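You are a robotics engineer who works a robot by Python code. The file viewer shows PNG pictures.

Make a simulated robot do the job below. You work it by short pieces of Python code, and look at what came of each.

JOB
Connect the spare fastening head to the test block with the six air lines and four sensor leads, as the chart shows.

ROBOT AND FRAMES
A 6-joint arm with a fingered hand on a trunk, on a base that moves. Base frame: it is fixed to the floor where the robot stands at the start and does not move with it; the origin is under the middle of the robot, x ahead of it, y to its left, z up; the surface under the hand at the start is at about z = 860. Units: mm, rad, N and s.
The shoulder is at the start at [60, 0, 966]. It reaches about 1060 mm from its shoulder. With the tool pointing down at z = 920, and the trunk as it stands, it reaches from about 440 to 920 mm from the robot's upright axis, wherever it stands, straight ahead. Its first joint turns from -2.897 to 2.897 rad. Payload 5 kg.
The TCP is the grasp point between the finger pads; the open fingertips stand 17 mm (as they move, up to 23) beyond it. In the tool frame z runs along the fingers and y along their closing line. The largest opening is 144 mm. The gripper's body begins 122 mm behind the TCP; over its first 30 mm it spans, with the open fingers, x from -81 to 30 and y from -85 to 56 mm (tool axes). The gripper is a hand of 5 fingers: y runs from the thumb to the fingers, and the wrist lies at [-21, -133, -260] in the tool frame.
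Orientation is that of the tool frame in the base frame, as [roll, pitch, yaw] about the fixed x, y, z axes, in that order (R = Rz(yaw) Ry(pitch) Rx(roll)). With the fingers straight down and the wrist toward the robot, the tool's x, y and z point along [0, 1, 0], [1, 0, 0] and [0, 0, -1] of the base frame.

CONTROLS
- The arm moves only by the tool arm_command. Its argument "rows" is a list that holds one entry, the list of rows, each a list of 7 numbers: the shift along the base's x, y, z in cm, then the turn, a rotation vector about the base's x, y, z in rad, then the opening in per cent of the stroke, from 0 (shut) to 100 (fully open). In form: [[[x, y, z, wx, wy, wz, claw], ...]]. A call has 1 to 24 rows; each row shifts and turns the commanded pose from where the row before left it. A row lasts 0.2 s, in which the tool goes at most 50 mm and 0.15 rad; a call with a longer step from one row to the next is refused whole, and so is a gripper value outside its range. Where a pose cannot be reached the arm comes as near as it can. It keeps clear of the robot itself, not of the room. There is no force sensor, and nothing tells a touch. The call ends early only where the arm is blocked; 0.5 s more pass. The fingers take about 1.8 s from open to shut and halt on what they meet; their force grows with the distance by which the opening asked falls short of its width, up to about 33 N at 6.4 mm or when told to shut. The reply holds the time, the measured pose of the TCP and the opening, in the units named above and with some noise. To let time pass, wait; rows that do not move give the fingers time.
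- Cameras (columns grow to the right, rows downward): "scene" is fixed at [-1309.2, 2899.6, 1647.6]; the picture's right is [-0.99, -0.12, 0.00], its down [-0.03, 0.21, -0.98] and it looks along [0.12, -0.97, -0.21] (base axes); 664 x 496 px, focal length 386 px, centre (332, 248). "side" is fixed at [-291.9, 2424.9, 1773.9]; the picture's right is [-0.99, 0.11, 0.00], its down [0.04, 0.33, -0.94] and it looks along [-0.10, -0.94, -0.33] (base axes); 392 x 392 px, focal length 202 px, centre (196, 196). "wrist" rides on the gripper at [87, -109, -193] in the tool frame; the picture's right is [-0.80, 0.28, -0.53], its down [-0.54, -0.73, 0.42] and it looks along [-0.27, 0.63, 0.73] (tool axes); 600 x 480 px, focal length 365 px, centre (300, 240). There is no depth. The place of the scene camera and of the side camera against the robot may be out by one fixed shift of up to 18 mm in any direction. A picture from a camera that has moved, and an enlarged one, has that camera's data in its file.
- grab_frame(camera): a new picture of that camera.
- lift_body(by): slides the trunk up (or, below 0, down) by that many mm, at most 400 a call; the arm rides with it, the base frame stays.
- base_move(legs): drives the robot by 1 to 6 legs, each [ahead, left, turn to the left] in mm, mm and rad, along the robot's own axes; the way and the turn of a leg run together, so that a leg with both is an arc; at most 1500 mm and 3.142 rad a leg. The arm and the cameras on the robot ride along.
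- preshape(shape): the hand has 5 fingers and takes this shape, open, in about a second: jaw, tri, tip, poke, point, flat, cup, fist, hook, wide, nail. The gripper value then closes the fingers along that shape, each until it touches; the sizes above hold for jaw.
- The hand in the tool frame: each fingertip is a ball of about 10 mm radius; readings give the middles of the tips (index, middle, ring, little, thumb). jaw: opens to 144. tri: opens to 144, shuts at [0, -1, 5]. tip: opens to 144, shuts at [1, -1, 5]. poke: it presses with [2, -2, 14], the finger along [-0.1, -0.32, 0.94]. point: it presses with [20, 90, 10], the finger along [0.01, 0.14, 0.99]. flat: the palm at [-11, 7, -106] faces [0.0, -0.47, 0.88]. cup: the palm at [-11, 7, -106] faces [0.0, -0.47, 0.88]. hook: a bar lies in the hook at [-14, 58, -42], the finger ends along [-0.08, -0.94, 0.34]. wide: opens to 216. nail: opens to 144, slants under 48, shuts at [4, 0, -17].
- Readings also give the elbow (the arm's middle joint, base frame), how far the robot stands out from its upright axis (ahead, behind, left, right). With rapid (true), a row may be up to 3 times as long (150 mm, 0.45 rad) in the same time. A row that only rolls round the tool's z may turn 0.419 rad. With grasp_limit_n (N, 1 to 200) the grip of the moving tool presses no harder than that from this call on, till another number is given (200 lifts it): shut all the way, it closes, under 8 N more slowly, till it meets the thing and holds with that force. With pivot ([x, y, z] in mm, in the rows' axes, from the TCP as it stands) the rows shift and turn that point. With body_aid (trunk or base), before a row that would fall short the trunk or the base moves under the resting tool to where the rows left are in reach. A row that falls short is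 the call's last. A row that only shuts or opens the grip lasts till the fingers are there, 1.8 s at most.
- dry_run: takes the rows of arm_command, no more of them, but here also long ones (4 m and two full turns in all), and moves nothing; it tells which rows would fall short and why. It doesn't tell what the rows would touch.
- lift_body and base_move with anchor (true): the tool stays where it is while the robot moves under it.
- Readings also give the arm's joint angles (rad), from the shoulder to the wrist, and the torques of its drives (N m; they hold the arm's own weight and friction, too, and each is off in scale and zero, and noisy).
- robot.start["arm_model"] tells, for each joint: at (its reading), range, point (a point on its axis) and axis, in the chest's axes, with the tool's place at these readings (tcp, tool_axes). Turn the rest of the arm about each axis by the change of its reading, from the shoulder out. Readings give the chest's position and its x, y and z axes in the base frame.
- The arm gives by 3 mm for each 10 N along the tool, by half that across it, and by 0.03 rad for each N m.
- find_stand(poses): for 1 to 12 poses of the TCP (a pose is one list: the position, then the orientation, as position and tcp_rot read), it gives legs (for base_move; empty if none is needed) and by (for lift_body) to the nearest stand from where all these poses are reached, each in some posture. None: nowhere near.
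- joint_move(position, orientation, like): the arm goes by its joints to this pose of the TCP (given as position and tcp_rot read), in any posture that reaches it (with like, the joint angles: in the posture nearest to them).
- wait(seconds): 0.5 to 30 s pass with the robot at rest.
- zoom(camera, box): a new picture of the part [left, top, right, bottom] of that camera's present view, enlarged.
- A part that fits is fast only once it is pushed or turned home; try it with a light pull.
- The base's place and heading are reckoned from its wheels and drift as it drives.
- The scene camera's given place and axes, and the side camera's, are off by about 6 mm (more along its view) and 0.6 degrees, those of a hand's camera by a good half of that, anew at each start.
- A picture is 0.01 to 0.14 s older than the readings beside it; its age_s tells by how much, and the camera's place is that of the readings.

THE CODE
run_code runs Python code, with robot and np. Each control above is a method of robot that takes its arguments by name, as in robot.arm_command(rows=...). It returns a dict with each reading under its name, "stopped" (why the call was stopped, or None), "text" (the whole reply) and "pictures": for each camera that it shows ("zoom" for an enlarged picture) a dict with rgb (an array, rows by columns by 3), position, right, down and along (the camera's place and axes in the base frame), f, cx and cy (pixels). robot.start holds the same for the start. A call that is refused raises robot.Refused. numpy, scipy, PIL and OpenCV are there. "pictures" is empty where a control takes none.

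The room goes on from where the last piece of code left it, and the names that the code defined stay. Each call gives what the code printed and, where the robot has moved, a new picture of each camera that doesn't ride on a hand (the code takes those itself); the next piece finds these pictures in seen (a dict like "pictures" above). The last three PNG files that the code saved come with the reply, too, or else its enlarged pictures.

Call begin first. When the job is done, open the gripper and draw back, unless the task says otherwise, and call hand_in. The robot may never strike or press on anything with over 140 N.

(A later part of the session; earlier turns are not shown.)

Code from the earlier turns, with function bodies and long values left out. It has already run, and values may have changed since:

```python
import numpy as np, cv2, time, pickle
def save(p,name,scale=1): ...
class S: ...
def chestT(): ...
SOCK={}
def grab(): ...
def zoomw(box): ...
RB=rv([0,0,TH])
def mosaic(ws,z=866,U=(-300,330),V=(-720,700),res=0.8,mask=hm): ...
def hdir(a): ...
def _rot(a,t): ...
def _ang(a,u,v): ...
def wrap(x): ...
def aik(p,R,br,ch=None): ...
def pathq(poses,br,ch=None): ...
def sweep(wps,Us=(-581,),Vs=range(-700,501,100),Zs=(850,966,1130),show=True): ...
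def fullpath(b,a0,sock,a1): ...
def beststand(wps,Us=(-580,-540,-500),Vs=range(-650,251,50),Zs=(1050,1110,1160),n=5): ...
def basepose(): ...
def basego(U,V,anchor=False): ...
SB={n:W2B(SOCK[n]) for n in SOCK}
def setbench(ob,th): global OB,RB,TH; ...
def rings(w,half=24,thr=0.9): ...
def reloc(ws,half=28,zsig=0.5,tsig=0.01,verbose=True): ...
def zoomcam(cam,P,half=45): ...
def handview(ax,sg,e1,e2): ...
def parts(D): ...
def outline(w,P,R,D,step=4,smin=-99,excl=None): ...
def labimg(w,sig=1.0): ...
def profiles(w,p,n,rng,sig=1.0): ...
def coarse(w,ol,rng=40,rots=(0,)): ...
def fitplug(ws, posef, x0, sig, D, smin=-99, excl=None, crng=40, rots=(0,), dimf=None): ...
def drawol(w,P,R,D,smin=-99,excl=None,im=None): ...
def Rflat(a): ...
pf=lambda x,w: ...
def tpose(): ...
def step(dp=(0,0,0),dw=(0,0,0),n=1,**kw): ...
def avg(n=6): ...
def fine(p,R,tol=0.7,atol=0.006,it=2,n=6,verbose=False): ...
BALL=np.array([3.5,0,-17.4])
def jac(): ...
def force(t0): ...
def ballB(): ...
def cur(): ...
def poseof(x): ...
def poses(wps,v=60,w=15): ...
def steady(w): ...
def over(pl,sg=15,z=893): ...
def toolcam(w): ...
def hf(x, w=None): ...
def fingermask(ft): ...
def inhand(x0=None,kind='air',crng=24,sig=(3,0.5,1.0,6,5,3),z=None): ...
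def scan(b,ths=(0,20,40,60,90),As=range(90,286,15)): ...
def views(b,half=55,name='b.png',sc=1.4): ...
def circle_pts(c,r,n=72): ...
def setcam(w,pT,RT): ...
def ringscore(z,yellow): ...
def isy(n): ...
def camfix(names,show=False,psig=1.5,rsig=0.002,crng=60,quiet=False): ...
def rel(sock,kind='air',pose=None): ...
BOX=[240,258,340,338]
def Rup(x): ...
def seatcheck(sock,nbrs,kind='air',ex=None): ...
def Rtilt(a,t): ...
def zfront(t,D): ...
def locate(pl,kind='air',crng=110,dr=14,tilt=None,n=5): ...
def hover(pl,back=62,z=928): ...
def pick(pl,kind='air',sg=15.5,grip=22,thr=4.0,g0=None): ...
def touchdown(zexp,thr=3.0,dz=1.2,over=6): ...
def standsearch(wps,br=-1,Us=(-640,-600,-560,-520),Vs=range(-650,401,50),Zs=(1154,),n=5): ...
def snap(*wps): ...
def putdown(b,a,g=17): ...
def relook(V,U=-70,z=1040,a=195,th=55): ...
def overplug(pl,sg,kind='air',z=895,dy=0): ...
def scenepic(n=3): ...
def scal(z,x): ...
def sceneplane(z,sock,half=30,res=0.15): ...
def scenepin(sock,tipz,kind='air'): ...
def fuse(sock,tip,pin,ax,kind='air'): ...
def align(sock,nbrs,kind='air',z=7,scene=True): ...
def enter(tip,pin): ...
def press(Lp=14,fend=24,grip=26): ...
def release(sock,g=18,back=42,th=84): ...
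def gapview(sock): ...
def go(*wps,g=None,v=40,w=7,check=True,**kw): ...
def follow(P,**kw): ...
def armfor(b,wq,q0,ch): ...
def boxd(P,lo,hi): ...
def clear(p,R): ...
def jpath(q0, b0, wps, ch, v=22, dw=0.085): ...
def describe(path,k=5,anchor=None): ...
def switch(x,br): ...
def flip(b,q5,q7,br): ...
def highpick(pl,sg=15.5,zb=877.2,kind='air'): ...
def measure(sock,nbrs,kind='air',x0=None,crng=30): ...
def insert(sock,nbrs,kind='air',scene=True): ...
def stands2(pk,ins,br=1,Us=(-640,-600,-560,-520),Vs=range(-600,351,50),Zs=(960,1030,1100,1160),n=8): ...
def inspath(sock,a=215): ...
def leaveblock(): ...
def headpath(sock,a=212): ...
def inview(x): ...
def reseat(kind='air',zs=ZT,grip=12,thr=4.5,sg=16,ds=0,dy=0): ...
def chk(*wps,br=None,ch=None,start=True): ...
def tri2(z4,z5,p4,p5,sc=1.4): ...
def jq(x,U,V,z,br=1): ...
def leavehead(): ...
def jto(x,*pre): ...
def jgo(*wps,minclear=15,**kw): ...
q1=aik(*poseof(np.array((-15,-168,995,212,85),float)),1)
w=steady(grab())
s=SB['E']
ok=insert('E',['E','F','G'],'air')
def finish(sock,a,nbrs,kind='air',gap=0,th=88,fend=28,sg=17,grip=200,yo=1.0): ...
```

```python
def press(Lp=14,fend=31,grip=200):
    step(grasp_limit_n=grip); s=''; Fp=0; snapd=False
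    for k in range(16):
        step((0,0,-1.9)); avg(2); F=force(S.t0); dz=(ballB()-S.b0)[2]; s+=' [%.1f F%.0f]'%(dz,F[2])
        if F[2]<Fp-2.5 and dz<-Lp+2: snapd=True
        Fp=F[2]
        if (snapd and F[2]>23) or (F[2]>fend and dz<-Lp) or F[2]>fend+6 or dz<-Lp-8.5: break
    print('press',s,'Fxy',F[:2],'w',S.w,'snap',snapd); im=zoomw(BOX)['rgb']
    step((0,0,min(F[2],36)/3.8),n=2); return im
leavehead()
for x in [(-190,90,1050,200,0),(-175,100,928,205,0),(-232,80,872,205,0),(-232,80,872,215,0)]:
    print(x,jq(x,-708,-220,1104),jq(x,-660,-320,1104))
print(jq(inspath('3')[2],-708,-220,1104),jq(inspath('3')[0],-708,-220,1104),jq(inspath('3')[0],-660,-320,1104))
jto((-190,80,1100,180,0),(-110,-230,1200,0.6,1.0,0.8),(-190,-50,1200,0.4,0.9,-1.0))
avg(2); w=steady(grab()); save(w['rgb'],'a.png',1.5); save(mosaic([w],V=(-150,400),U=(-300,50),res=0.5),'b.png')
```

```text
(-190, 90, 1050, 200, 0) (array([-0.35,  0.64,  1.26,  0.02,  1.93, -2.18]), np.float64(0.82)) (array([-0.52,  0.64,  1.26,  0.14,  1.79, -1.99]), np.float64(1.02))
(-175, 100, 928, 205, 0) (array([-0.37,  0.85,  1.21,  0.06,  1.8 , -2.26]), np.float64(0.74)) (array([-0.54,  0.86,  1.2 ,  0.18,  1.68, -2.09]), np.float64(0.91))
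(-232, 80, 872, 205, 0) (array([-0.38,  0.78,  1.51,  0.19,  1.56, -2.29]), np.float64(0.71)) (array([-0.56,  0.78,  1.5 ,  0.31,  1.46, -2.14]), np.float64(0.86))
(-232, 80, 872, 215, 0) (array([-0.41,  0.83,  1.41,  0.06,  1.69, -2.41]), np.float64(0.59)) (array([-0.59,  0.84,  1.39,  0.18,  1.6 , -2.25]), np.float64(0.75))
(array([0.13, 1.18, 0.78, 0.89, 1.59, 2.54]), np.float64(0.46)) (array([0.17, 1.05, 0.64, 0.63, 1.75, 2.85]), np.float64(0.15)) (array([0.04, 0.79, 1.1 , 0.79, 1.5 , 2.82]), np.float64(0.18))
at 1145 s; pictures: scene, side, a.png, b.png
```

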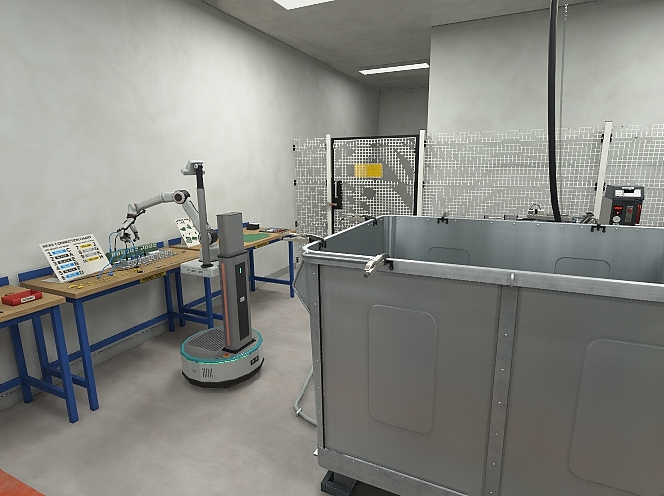

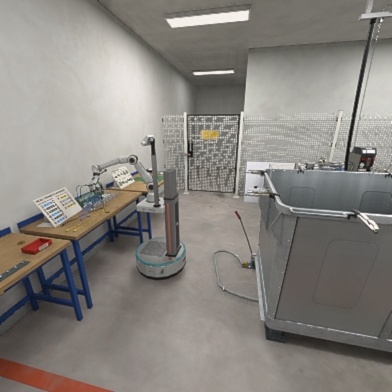

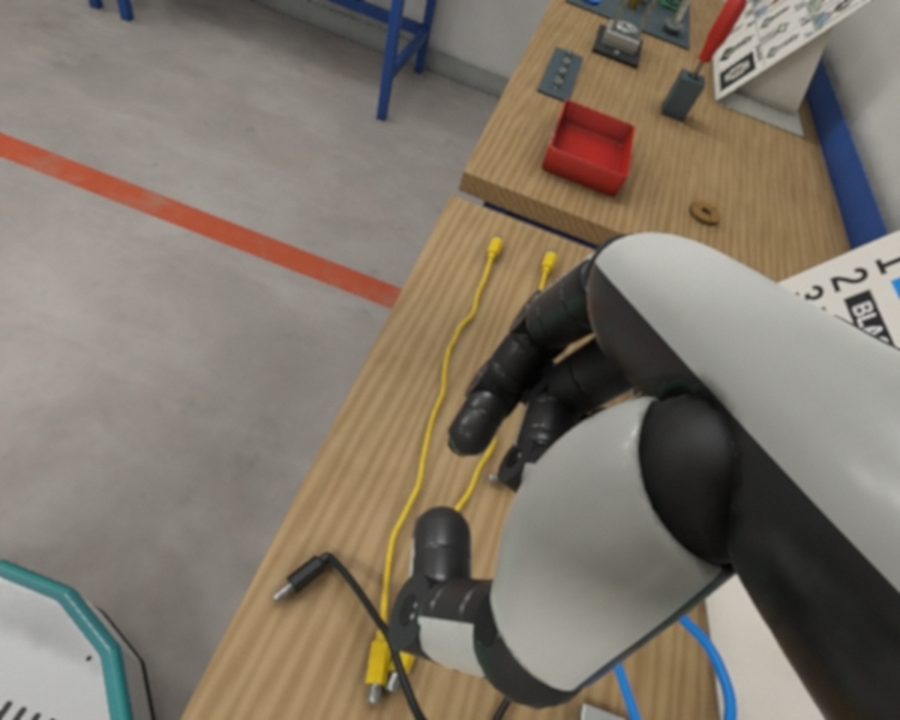

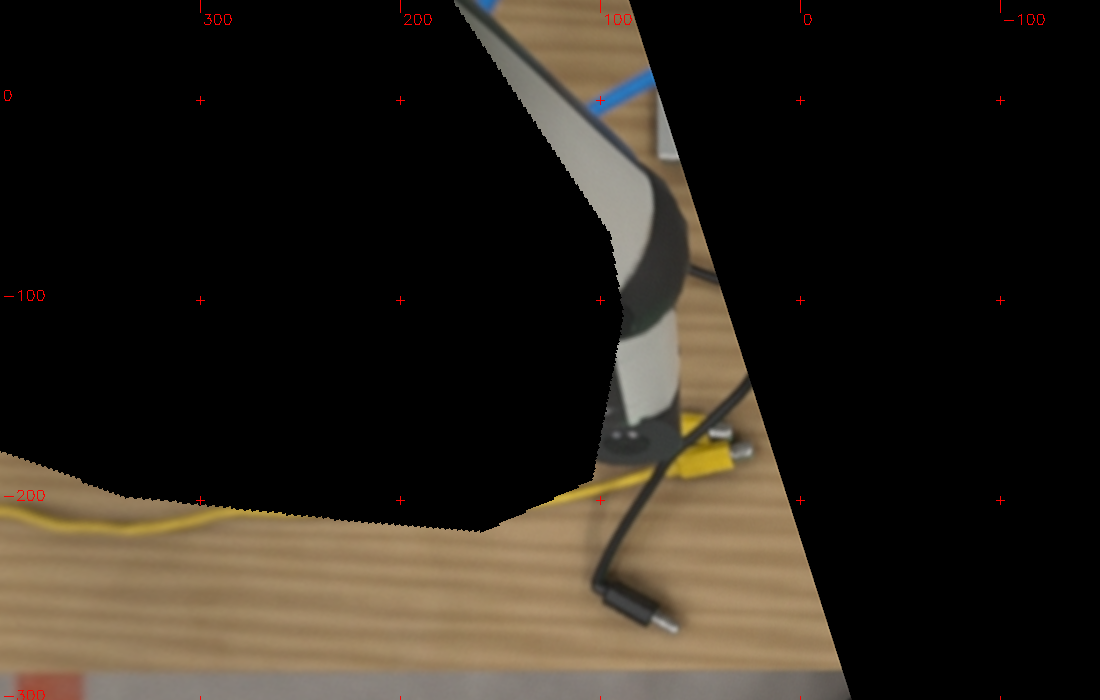

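```python
pl=[-258,74,867.4,240]; h=hover(pl); print(h,jq(h,-708,-220,1104),jq((-250,88,872,240,0),-708,-220,1104))
go((h[0],h[1],1020,225,0),h)
pl,im,w=locate(pl,'air',tilt=0); save(np.hstack([w['rgb'],im]),'a.png'); views((-230,90,900),22)
```

```text
(np.float64(-226.99999999999997), np.float64(127.69357503463519), 928, 240, 0) (array([-0.56,  0.94,  1.06, -0.33,  2.16, -2.74]), np.float64(0.26)) (array([-0.53,  0.89,  1.29, -0.22,  1.92, -2.71]), np.float64(0.29))
plug [-258.069   72.845  867.392  239.537    2.734] med 0.40 [np.float64(0.86)]
at 1149 s; pictures: scene, side, a.png, b.png
```

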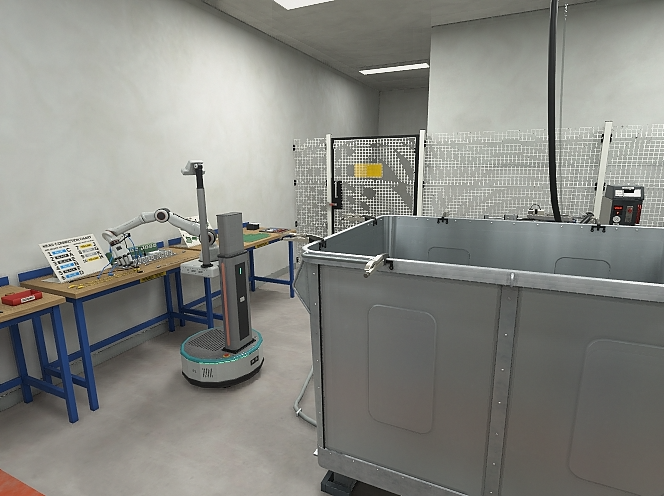

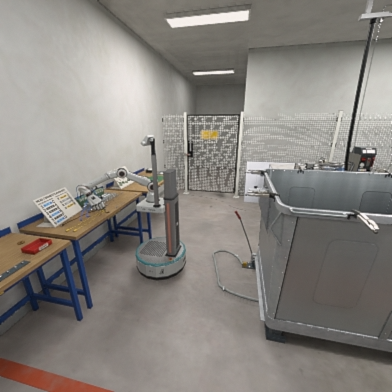

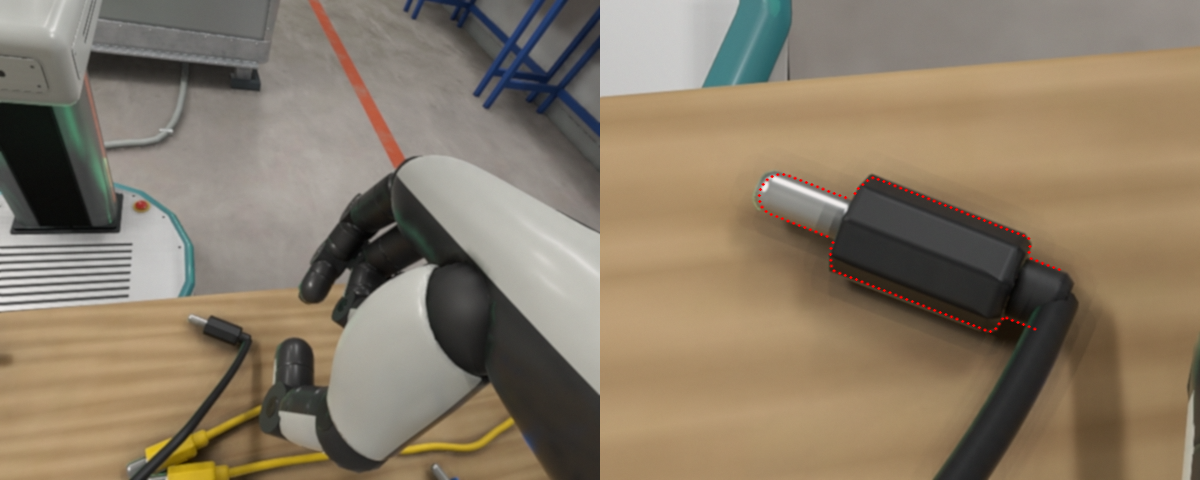

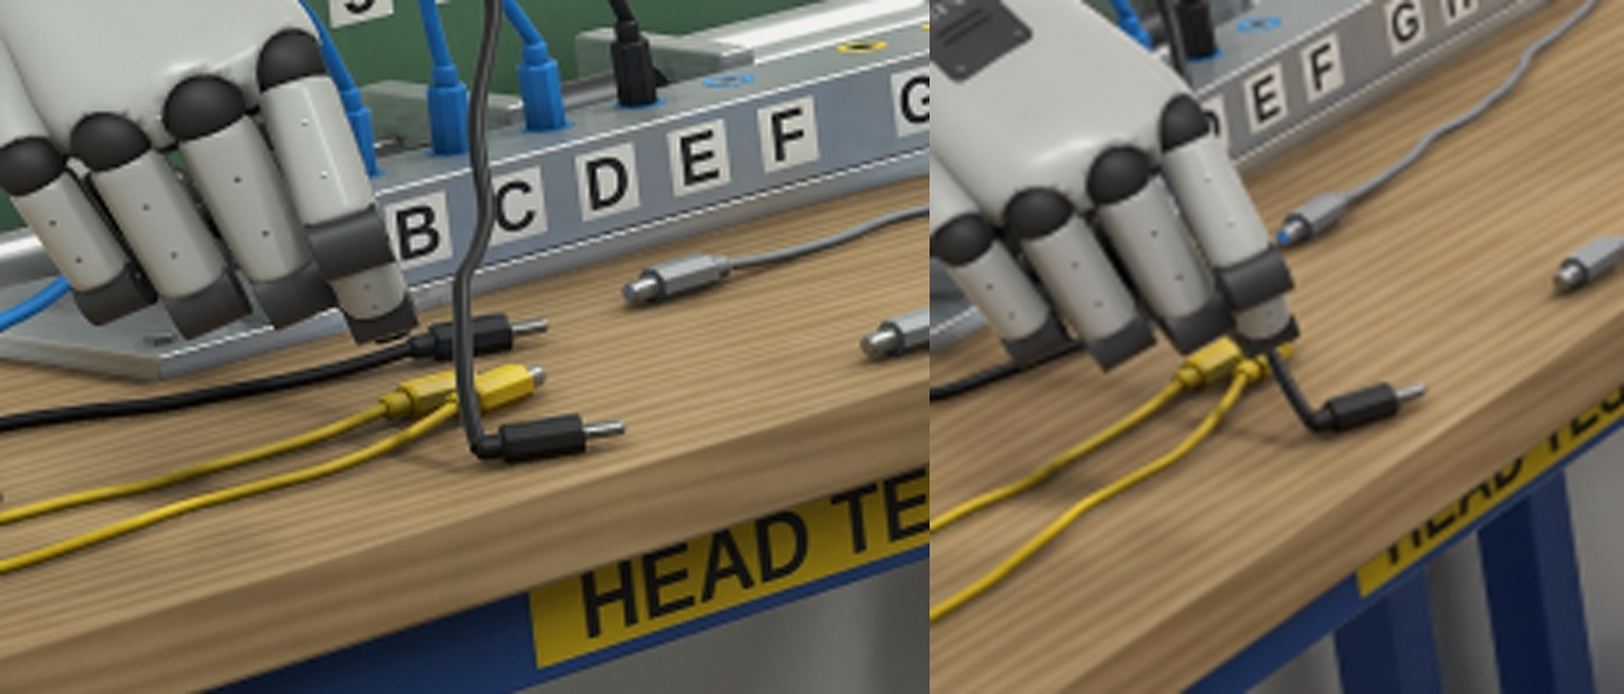

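```python
d=np.array([np.cos(np.radians(pl[3])),np.sin(np.radians(pl[3]))])
S.g=15; go((*(pl[:2]-62*d),950,pl[3],0),(*(pl[:2]-2*d),945,pl[3],0),(*(pl[:2]-4*d),900,pl[3],0),v=20)
b=np.r_[pl[:2]-14*d,884,pl[3],0]; go(b,v=8); print(fine(*poseof(b),n=4,it=1,tol=1.0)[0])
x,im=inhand([14,1.8,-16.5,0,0,0],'air',crng=60,sig=(4,4,0.8,3,10,10)); save(np.hstack([steady(grab())['rgb'],im]),'a.png'); views((-230,90,900),22)
```

```text
[ 1.126 -0.212 -0.378]
inhand [ 12.343   1.994 -13.858   2.416  -0.328  -3.54 ] med 0.19 [np.float64(0.71)] ymid 0.8 w 19.7 tip px [114.275 347.908]
at 1155 s; pictures: scene, side, a.png, b.png
```

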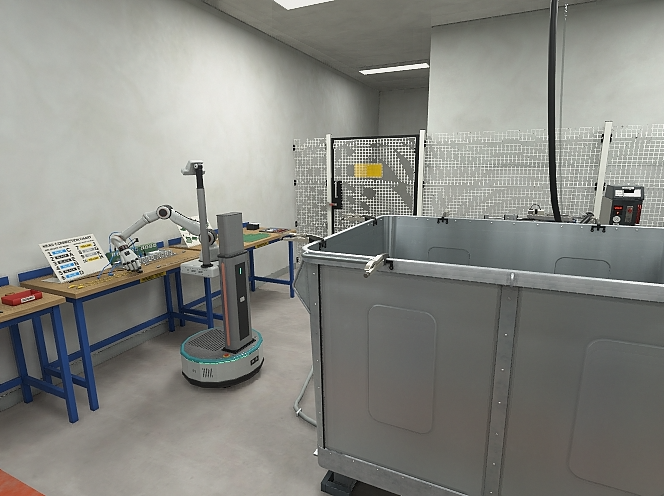

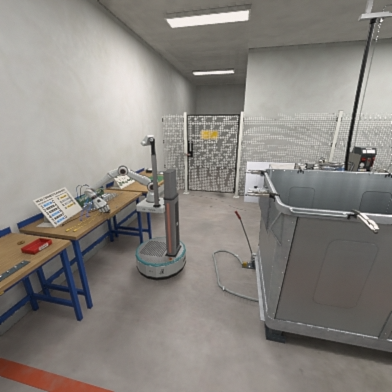

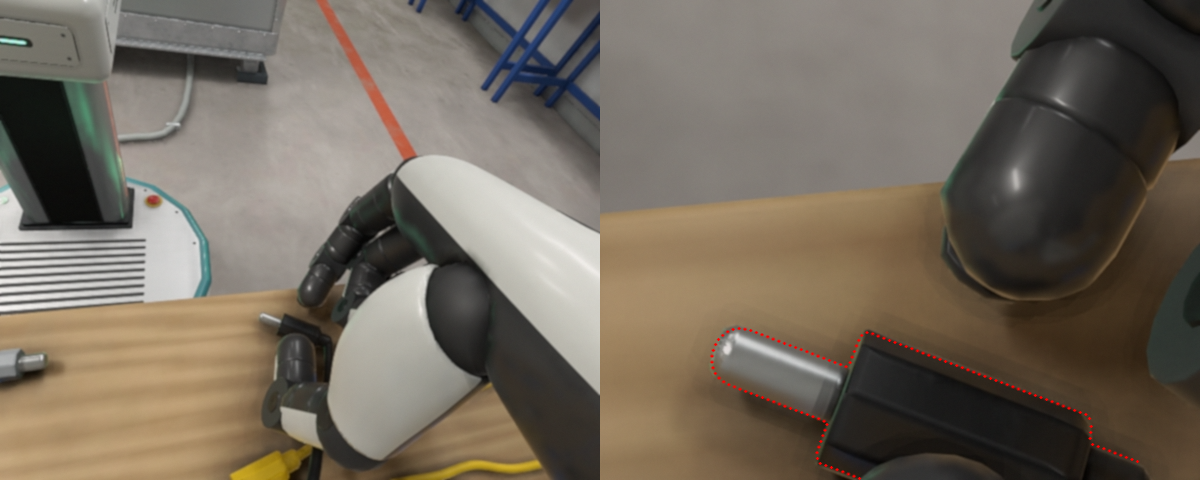

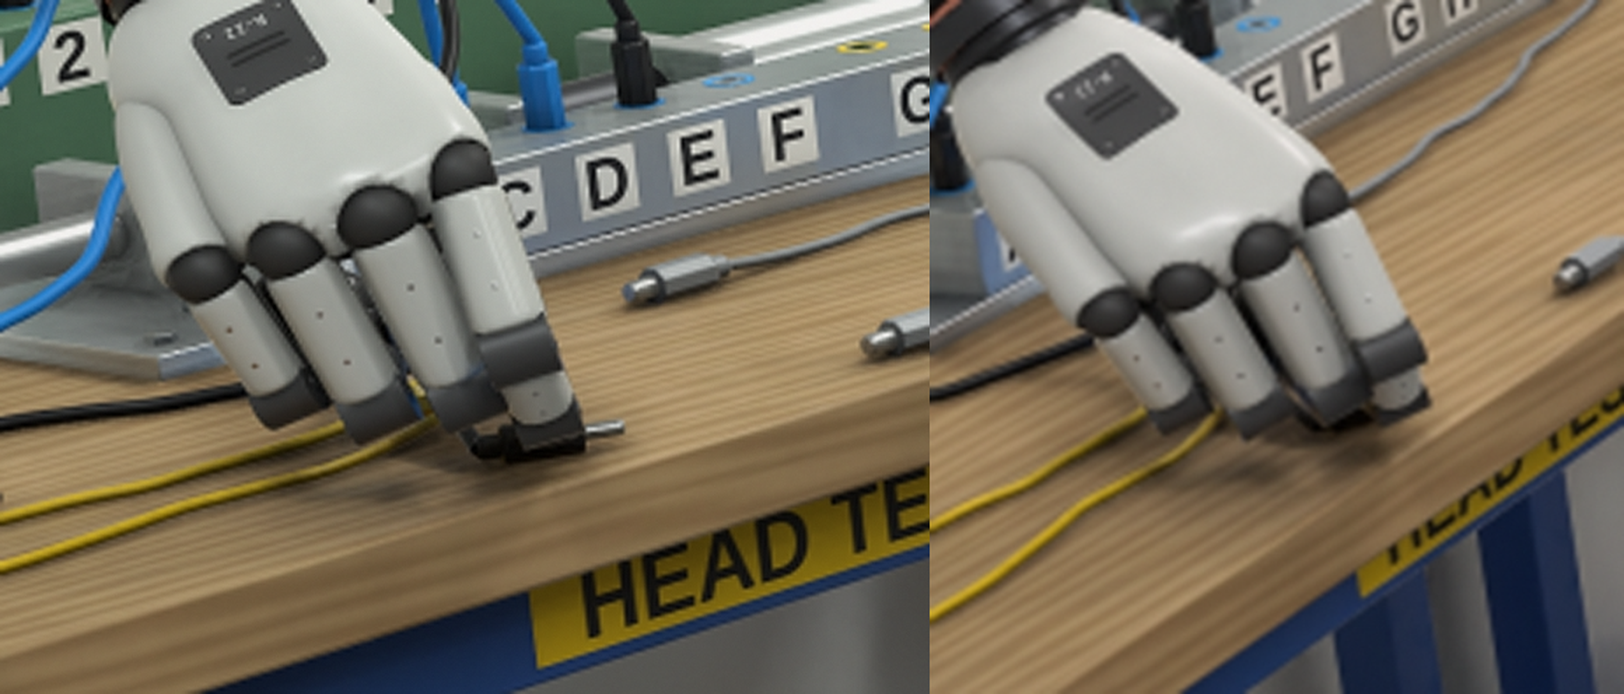

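```python
def closeup(kind='air',sg=16,grip=12,thr=4.0):
    F=touchdown(872.5,thr=thr,dz=1.4); z0=zoomw(BOX)
    S.g=0; step(grasp_limit_n=7); step(); w1=S.w; step(grasp_limit_n=grip); print('grip',w1,S.w)
    step((0,0,8),n=2); step((0,0,22),n=2)
    x,im=inhand([sg,1.8,-3.5,0,0,0],kind,crng=40,sig=(3,1,1,8,4,20)); return np.hstack([z0['rgb'],im])
step(-3.7*hdir(pl[3])); im=closeup(); save(im,'a.png'); views((-230,90,930),30); print(S.q)
```

```text
touch  [875.0 875.2 F0.2] [873.6 875.0 F1.2] [872.2 872.6 F2.6] [870.8 872.3 F7.1]
grip 9.4 8.5
inhand [14.131  3.507 -4.573  3.936  1.708 -0.263] med 0.22 [np.float64(0.62)] ymid 2.1 w 6.5 tip px [103.603 321.366]
[-0.548  0.846  0.     1.3   -0.237  1.963 -2.724]
at 1167 s; pictures: scene, side, a.png, b.png
```

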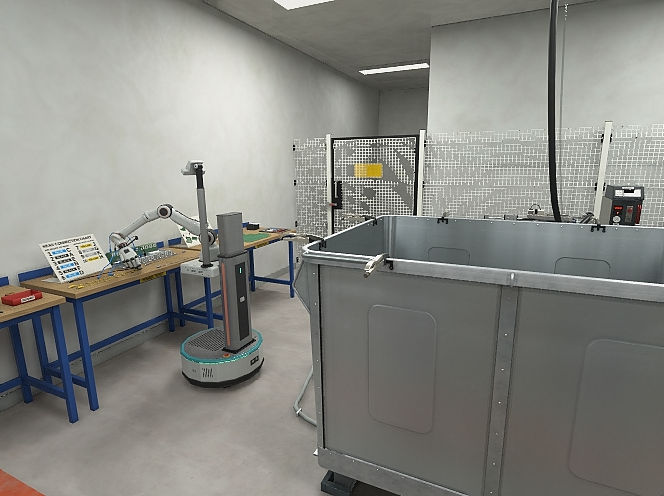

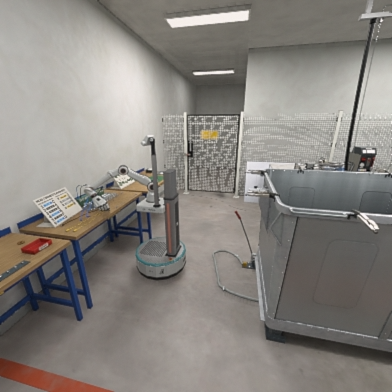

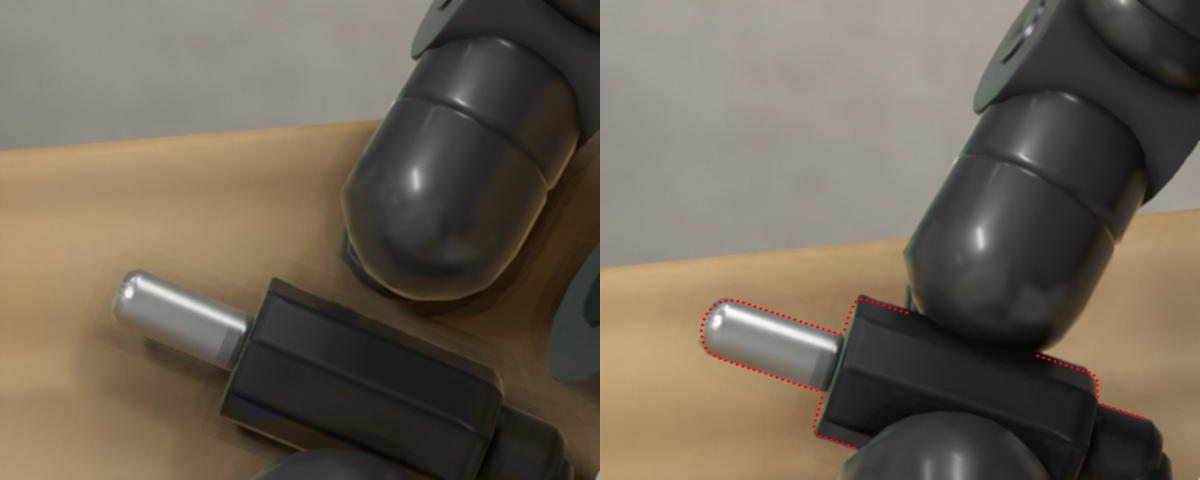

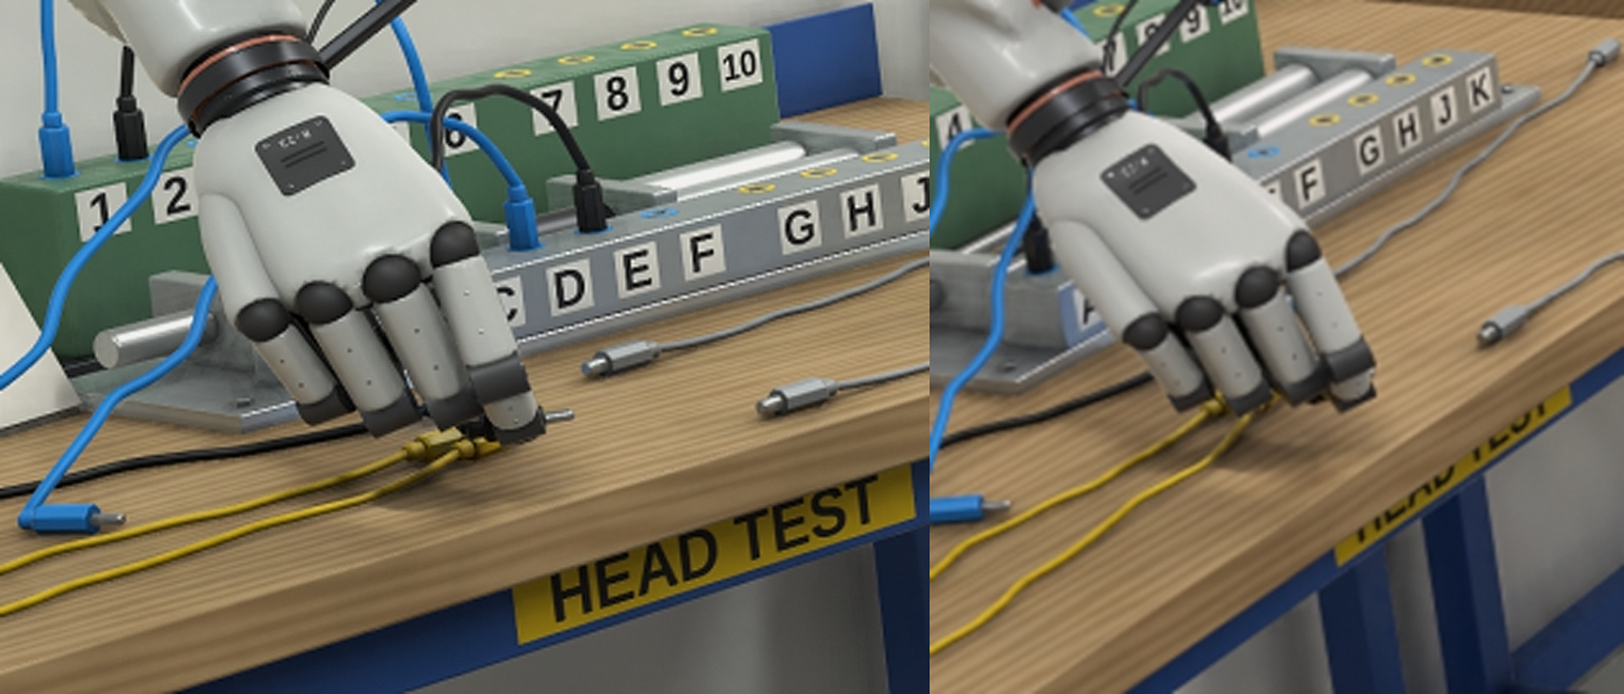

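```python
go((-240,75,950,220,0),(-225,55,1000,170,-5),(-190,20,1090,135,-15),v=22,w=6); print(S.q)
z4,z5=views((-120,0,1020),55,'a.png')
jgo((-150,-50,1220,0.6,0.7,0.3))
basego(-645,-240); print(cur(),S.q)
q1=aik(*poseof(np.array((160,-130,1105,218,80),float)),1); print(q1)
wps=[(-30,-100,1255,0.6,0.8,1.1),(70,-130,1250,0.65,1.1,1.9),(160,-130,1105,*q1[4:])]
describe(jpath(S.q,ballB(),wps,chestT()),3,'E')
z4,z5=views((-20,-60,1100),55)
```

```text
[-0.093  0.176  0.     1.915  0.627  1.276 -1.361]
base (array([-643.624, -243.302]), np.float64(-0.013631816105407979))
[ -88.385  -68.519 1218.053   65.109  -34.922] [-0.056 -0.323  0.     2.194  0.621  0.696  0.283]
[0.156 0.785 0.    1.078 0.651 1.728 2.684]
[ -83.  -72. 1222.] pin [0.58 0.58 0.57] y [ 0.81 -0.42 -0.4 ] q [-0.05 -0.32  2.18  0.62  0.71  0.36] head 258 L 294
[ -65.  -81. 1233.] pin [0.73 0.37 0.58] y [ 0.68 -0.46 -0.57] q [-0.03 -0.29  2.15  0.61  0.74  0.61] head 259 L 298
[ -48.  -91. 1244.] pin [0.83 0.15 0.53] y [ 0.54 -0.44 -0.72] q [-0.01 -0.26  2.11  0.61  0.77  0.85] head 265 L 304
[ -30. -100. 1255.] pin [ 0.9  -0.06  0.44] y [ 0.38 -0.38 -0.84] q [-0.   -0.24  2.07  0.6   0.8   1.1 ] head 274 L 313
[  -0. -109. 1254.] pin [ 0.93 -0.27  0.23] y [ 0.18 -0.22 -0.96] q [ 0.02 -0.14  1.98  0.62  0.89  1.34] head 273 L 311
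[  30. -118. 1252.] pin [ 0.9  -0.43 -0.01] y [-0.02 -0.02 -1.  ] q [ 0.05 -0.05  1.88  0.63  0.98  1.58] block 267 L 313
[  60. -127. 1251.] pin [ 0.81 -0.52 -0.26] y [-0.19  0.19 -0.96] q [0.07 0.05 1.77 0.64 1.07 1.82] block 258 L 318
[  88. -130. 1221.] pin [ 0.64 -0.51 -0.57] y [-0.39  0.43 -0.82] q [0.09 0.2  1.64 0.65 1.23 2.06] wall 222 L 301
[ 115. -130. 1178.] pin [ 0.38 -0.4  -0.84] y [-0.55  0.63 -0.55] q [0.12 0.4  1.47 0.65 1.41 2.29] wall 186 L 275
[ 142. -130. 1134.] pin [ 0.07 -0.23 -0.97] y [-0.62  0.75 -0.22] q [0.14 0.62 1.25 0.65 1.6  2.53] wall 154 L 255
[ 160. -130. 1105.] pin [-0.14 -0.11 -0.98] y [-0.62  0.79 -0.  ] q [0.16 0.79 1.08 0.65 1.73 2.68] block 132 L 245
at 1178 s; pictures: scene, side, a.png, b.png
```

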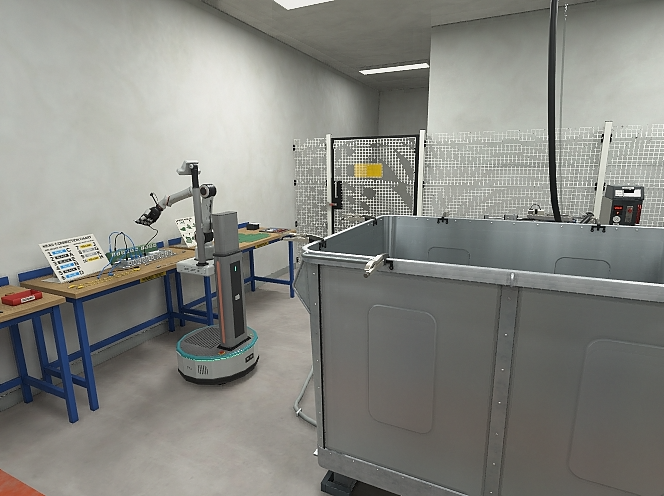

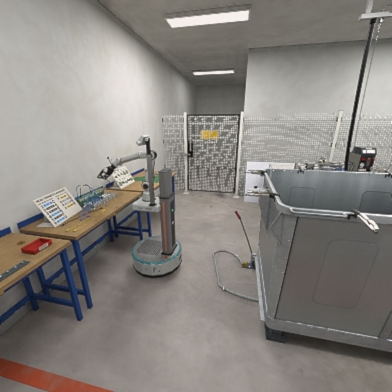

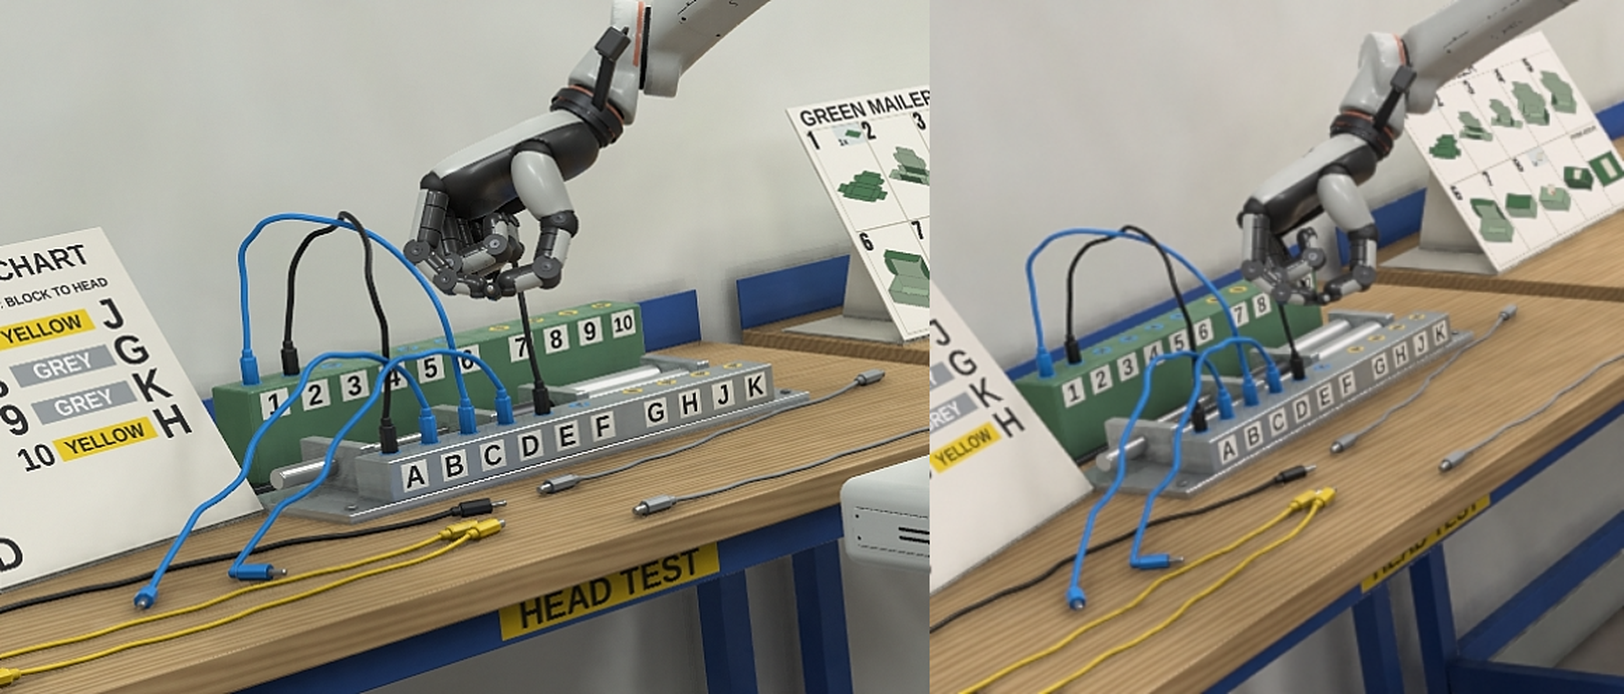

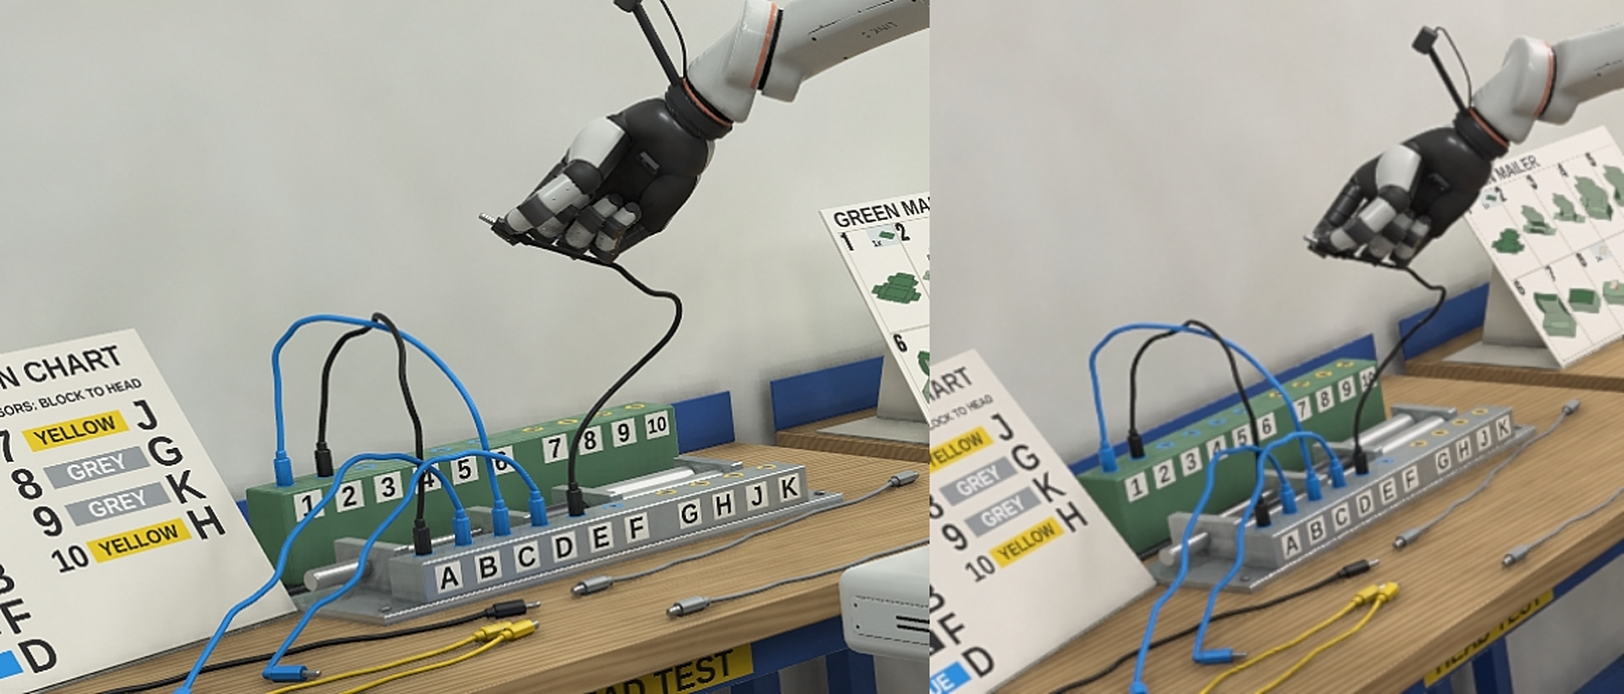

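```python
jgo((-10,-100,1300,0.6,0.8,1.1),(100,-130,1275,0.65,1.1,1.9))
z4,z5=views((60,-100,1130),50,'a.png')
jgo((170,-135,1170,0.65,1.55,2.45),(170,-125,1105,*q1[4:])); avg(3)
w=steady(grab()); reloc([w]); x,im=inhand(S.hx,'air',crng=40,sig=(3,1,1,15,6,20)); save(np.hstack([w['rgb'],im]),'c.png')
z4,z5=views((100,-100,1080),45)
```

```text
reloc ['3', '4', '5'] shift [-0.253 -0.123  1.606] dth 0.0006 rms px 0.15
inhand [14.547  3.145 -7.278  3.295 -0.201 -4.602] med 0.35 [np.float64(0.79)] ymid 2.6 w 3.3 tip px [ 99.149 323.71 ]
at 1187 s; pictures: scene, side, a.png, c.png, b.png
```

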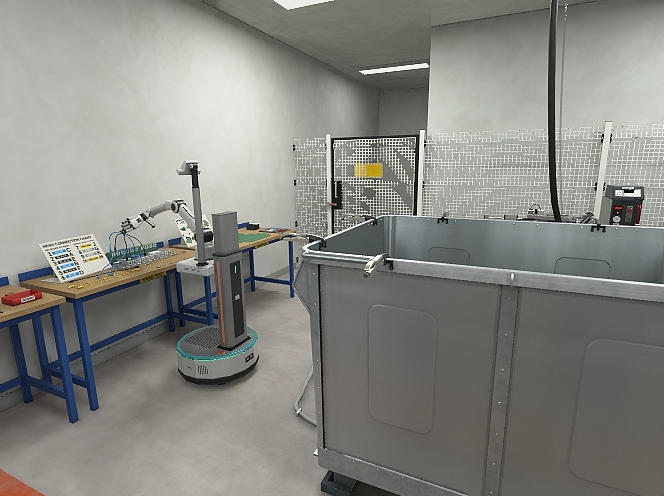

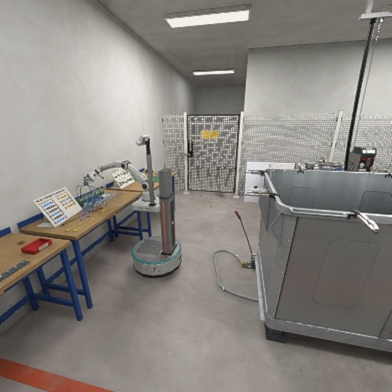

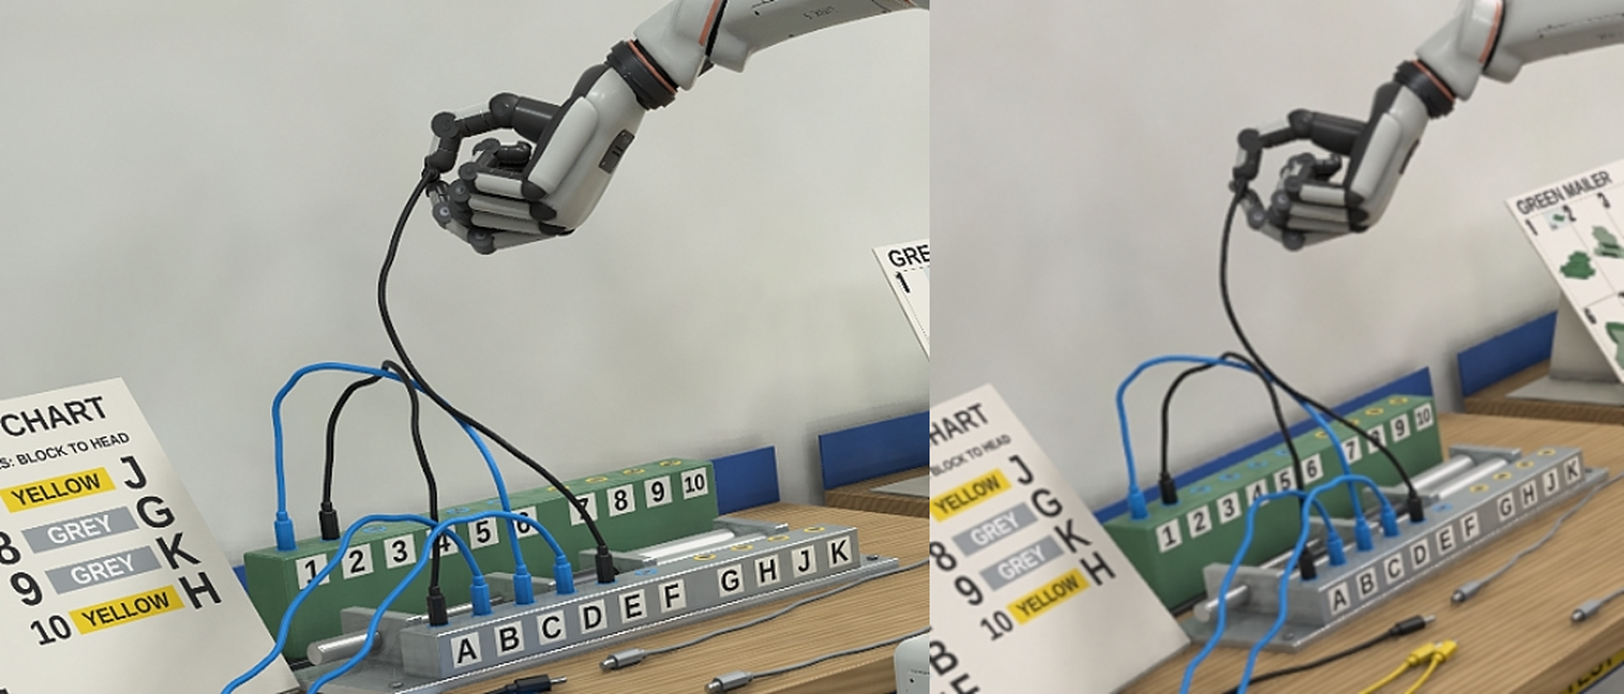

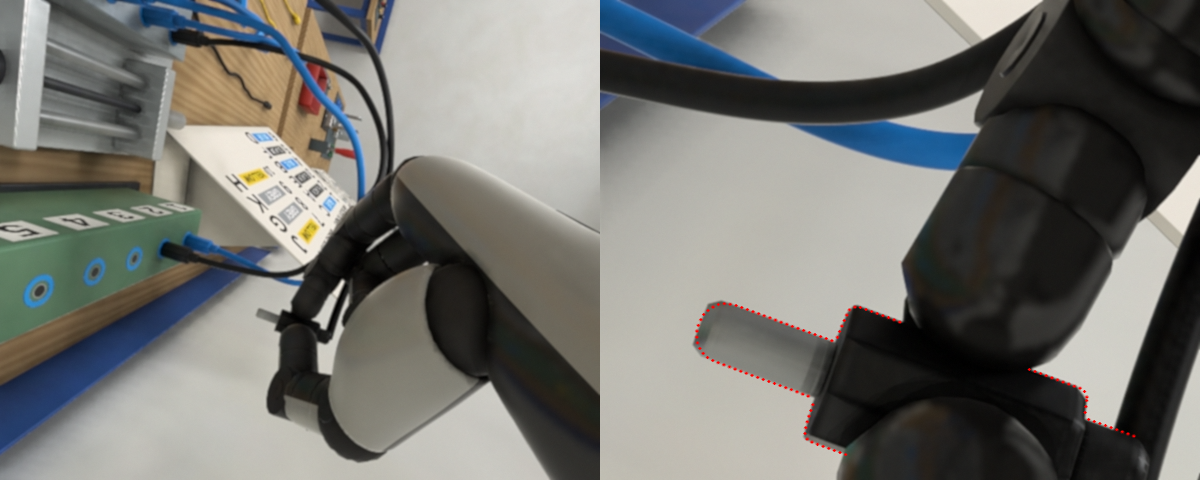

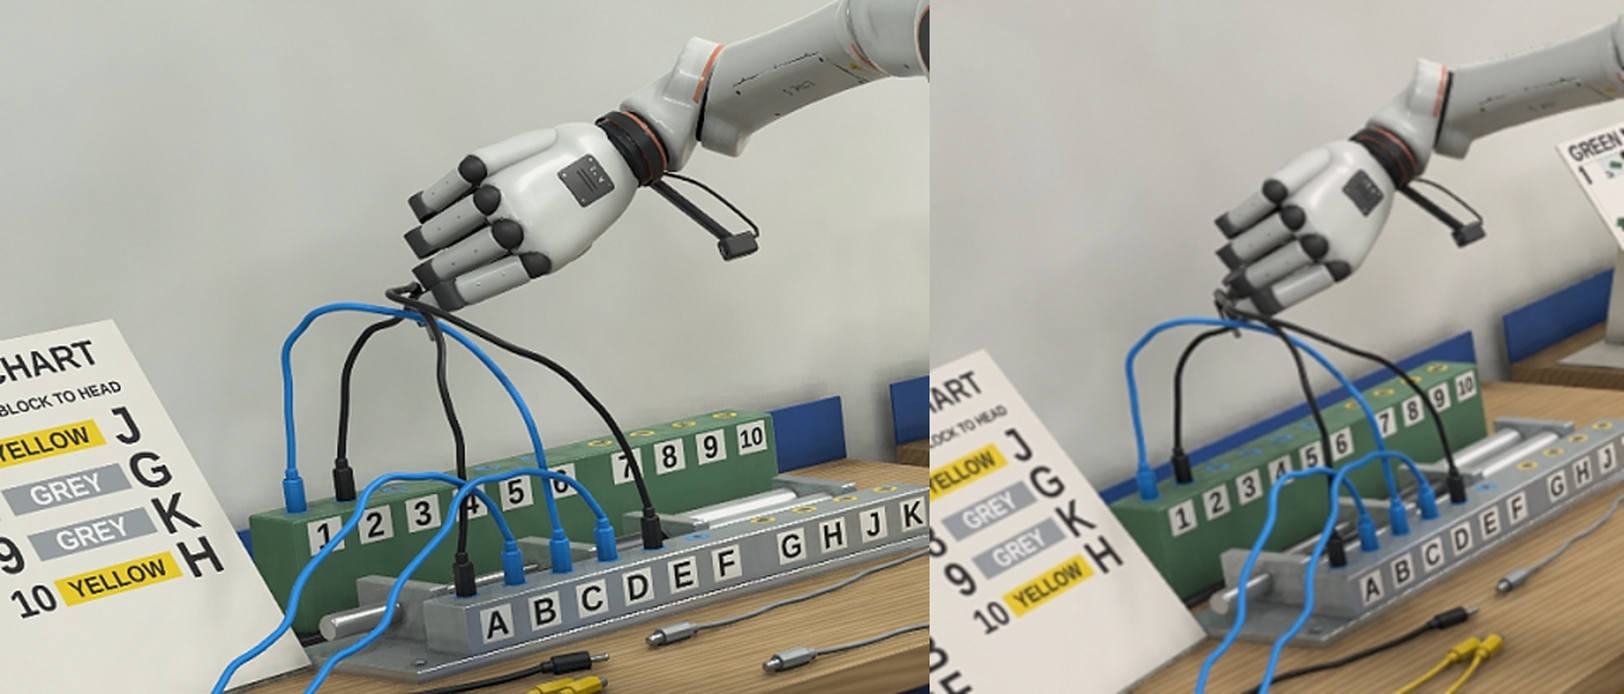

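```python
s=SB['3']; go((s[0]-5,s[1]-25,s[2]+85,216,88),(s[0]-5,s[1]-3,s[2]+66,215,90),v=15)
ok=insert('3',['3','4','5'],'air'); print(ok)
z4,z5=views((100,-100,1030),45)
```

```text
inhand [14.515  3.182 -7.555  3.744 -0.097 -7.921] med 0.47 [np.float64(0.82)] ymid 2.6 w 3.6 tip px [ 98.768 325.983]
camfix [('3', np.float32(0.85)), ('4', np.float32(0.84)), ('5', np.float32(0.83))] cam shift [-0.268 -0.436  0.183] rot [ 2.218  0.08  -2.478] med 0.27 bias 1.13
tip rel [ 1.614 -1.408 38.232] pinch axis pt [ 0.224 -2.512 66.692] tilt 3.6 axis [ 0.049  0.039 -0.998]
tip rel [ 1.614 -1.408 38.232] pinch axis pt [ 0.224 -2.512 66.692] tilt 3.6 axis [ 0.049  0.039 -0.998]
inhand [14.542  3.136 -7.566  3.578 -0.273 -8.639] med 0.46 [np.float64(0.83)] ymid 2.6 w 3.6 tip px [ 98.848 325.019]
camfix [('3', np.float32(0.75)), ('4', np.float32(0.79)), ('5', np.float32(0.84))] cam shift [ 0.301 -0.423  0.642] rot [ 1.232  2.452 -0.876] med 0.32 bias 1.10
tip rel [0.334 0.106 6.683] pinch axis pt [-0.908 -1.042 35.175] tilt 3.4 axis [ 0.044  0.04  -0.998]
scene: pin at 0.30 mm (score 9) along [-0.579 -0.815]
  range correction -0.3
fused tip [ 0.192 -0.149  6.683]
enter  [-1.5 F-0.3] [-3.6 F1.5] [-4.7 F2.9] [-6.2 F5.1] [-8.4 F3.8] w 2.6 ok True
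press  [-7.3 F7] [-9.4 F11] [-10.4 F13] [-11.2 F15] [-11.4 F18] [-12.6 F20] [-16.3 F16] [-16.4 F19] [-16.7 F23] Fxy [-9.898 -1.422] w 1.5 snap True
True
at 1213 s; pictures: scene, side, a.png, c.png, b.png
```

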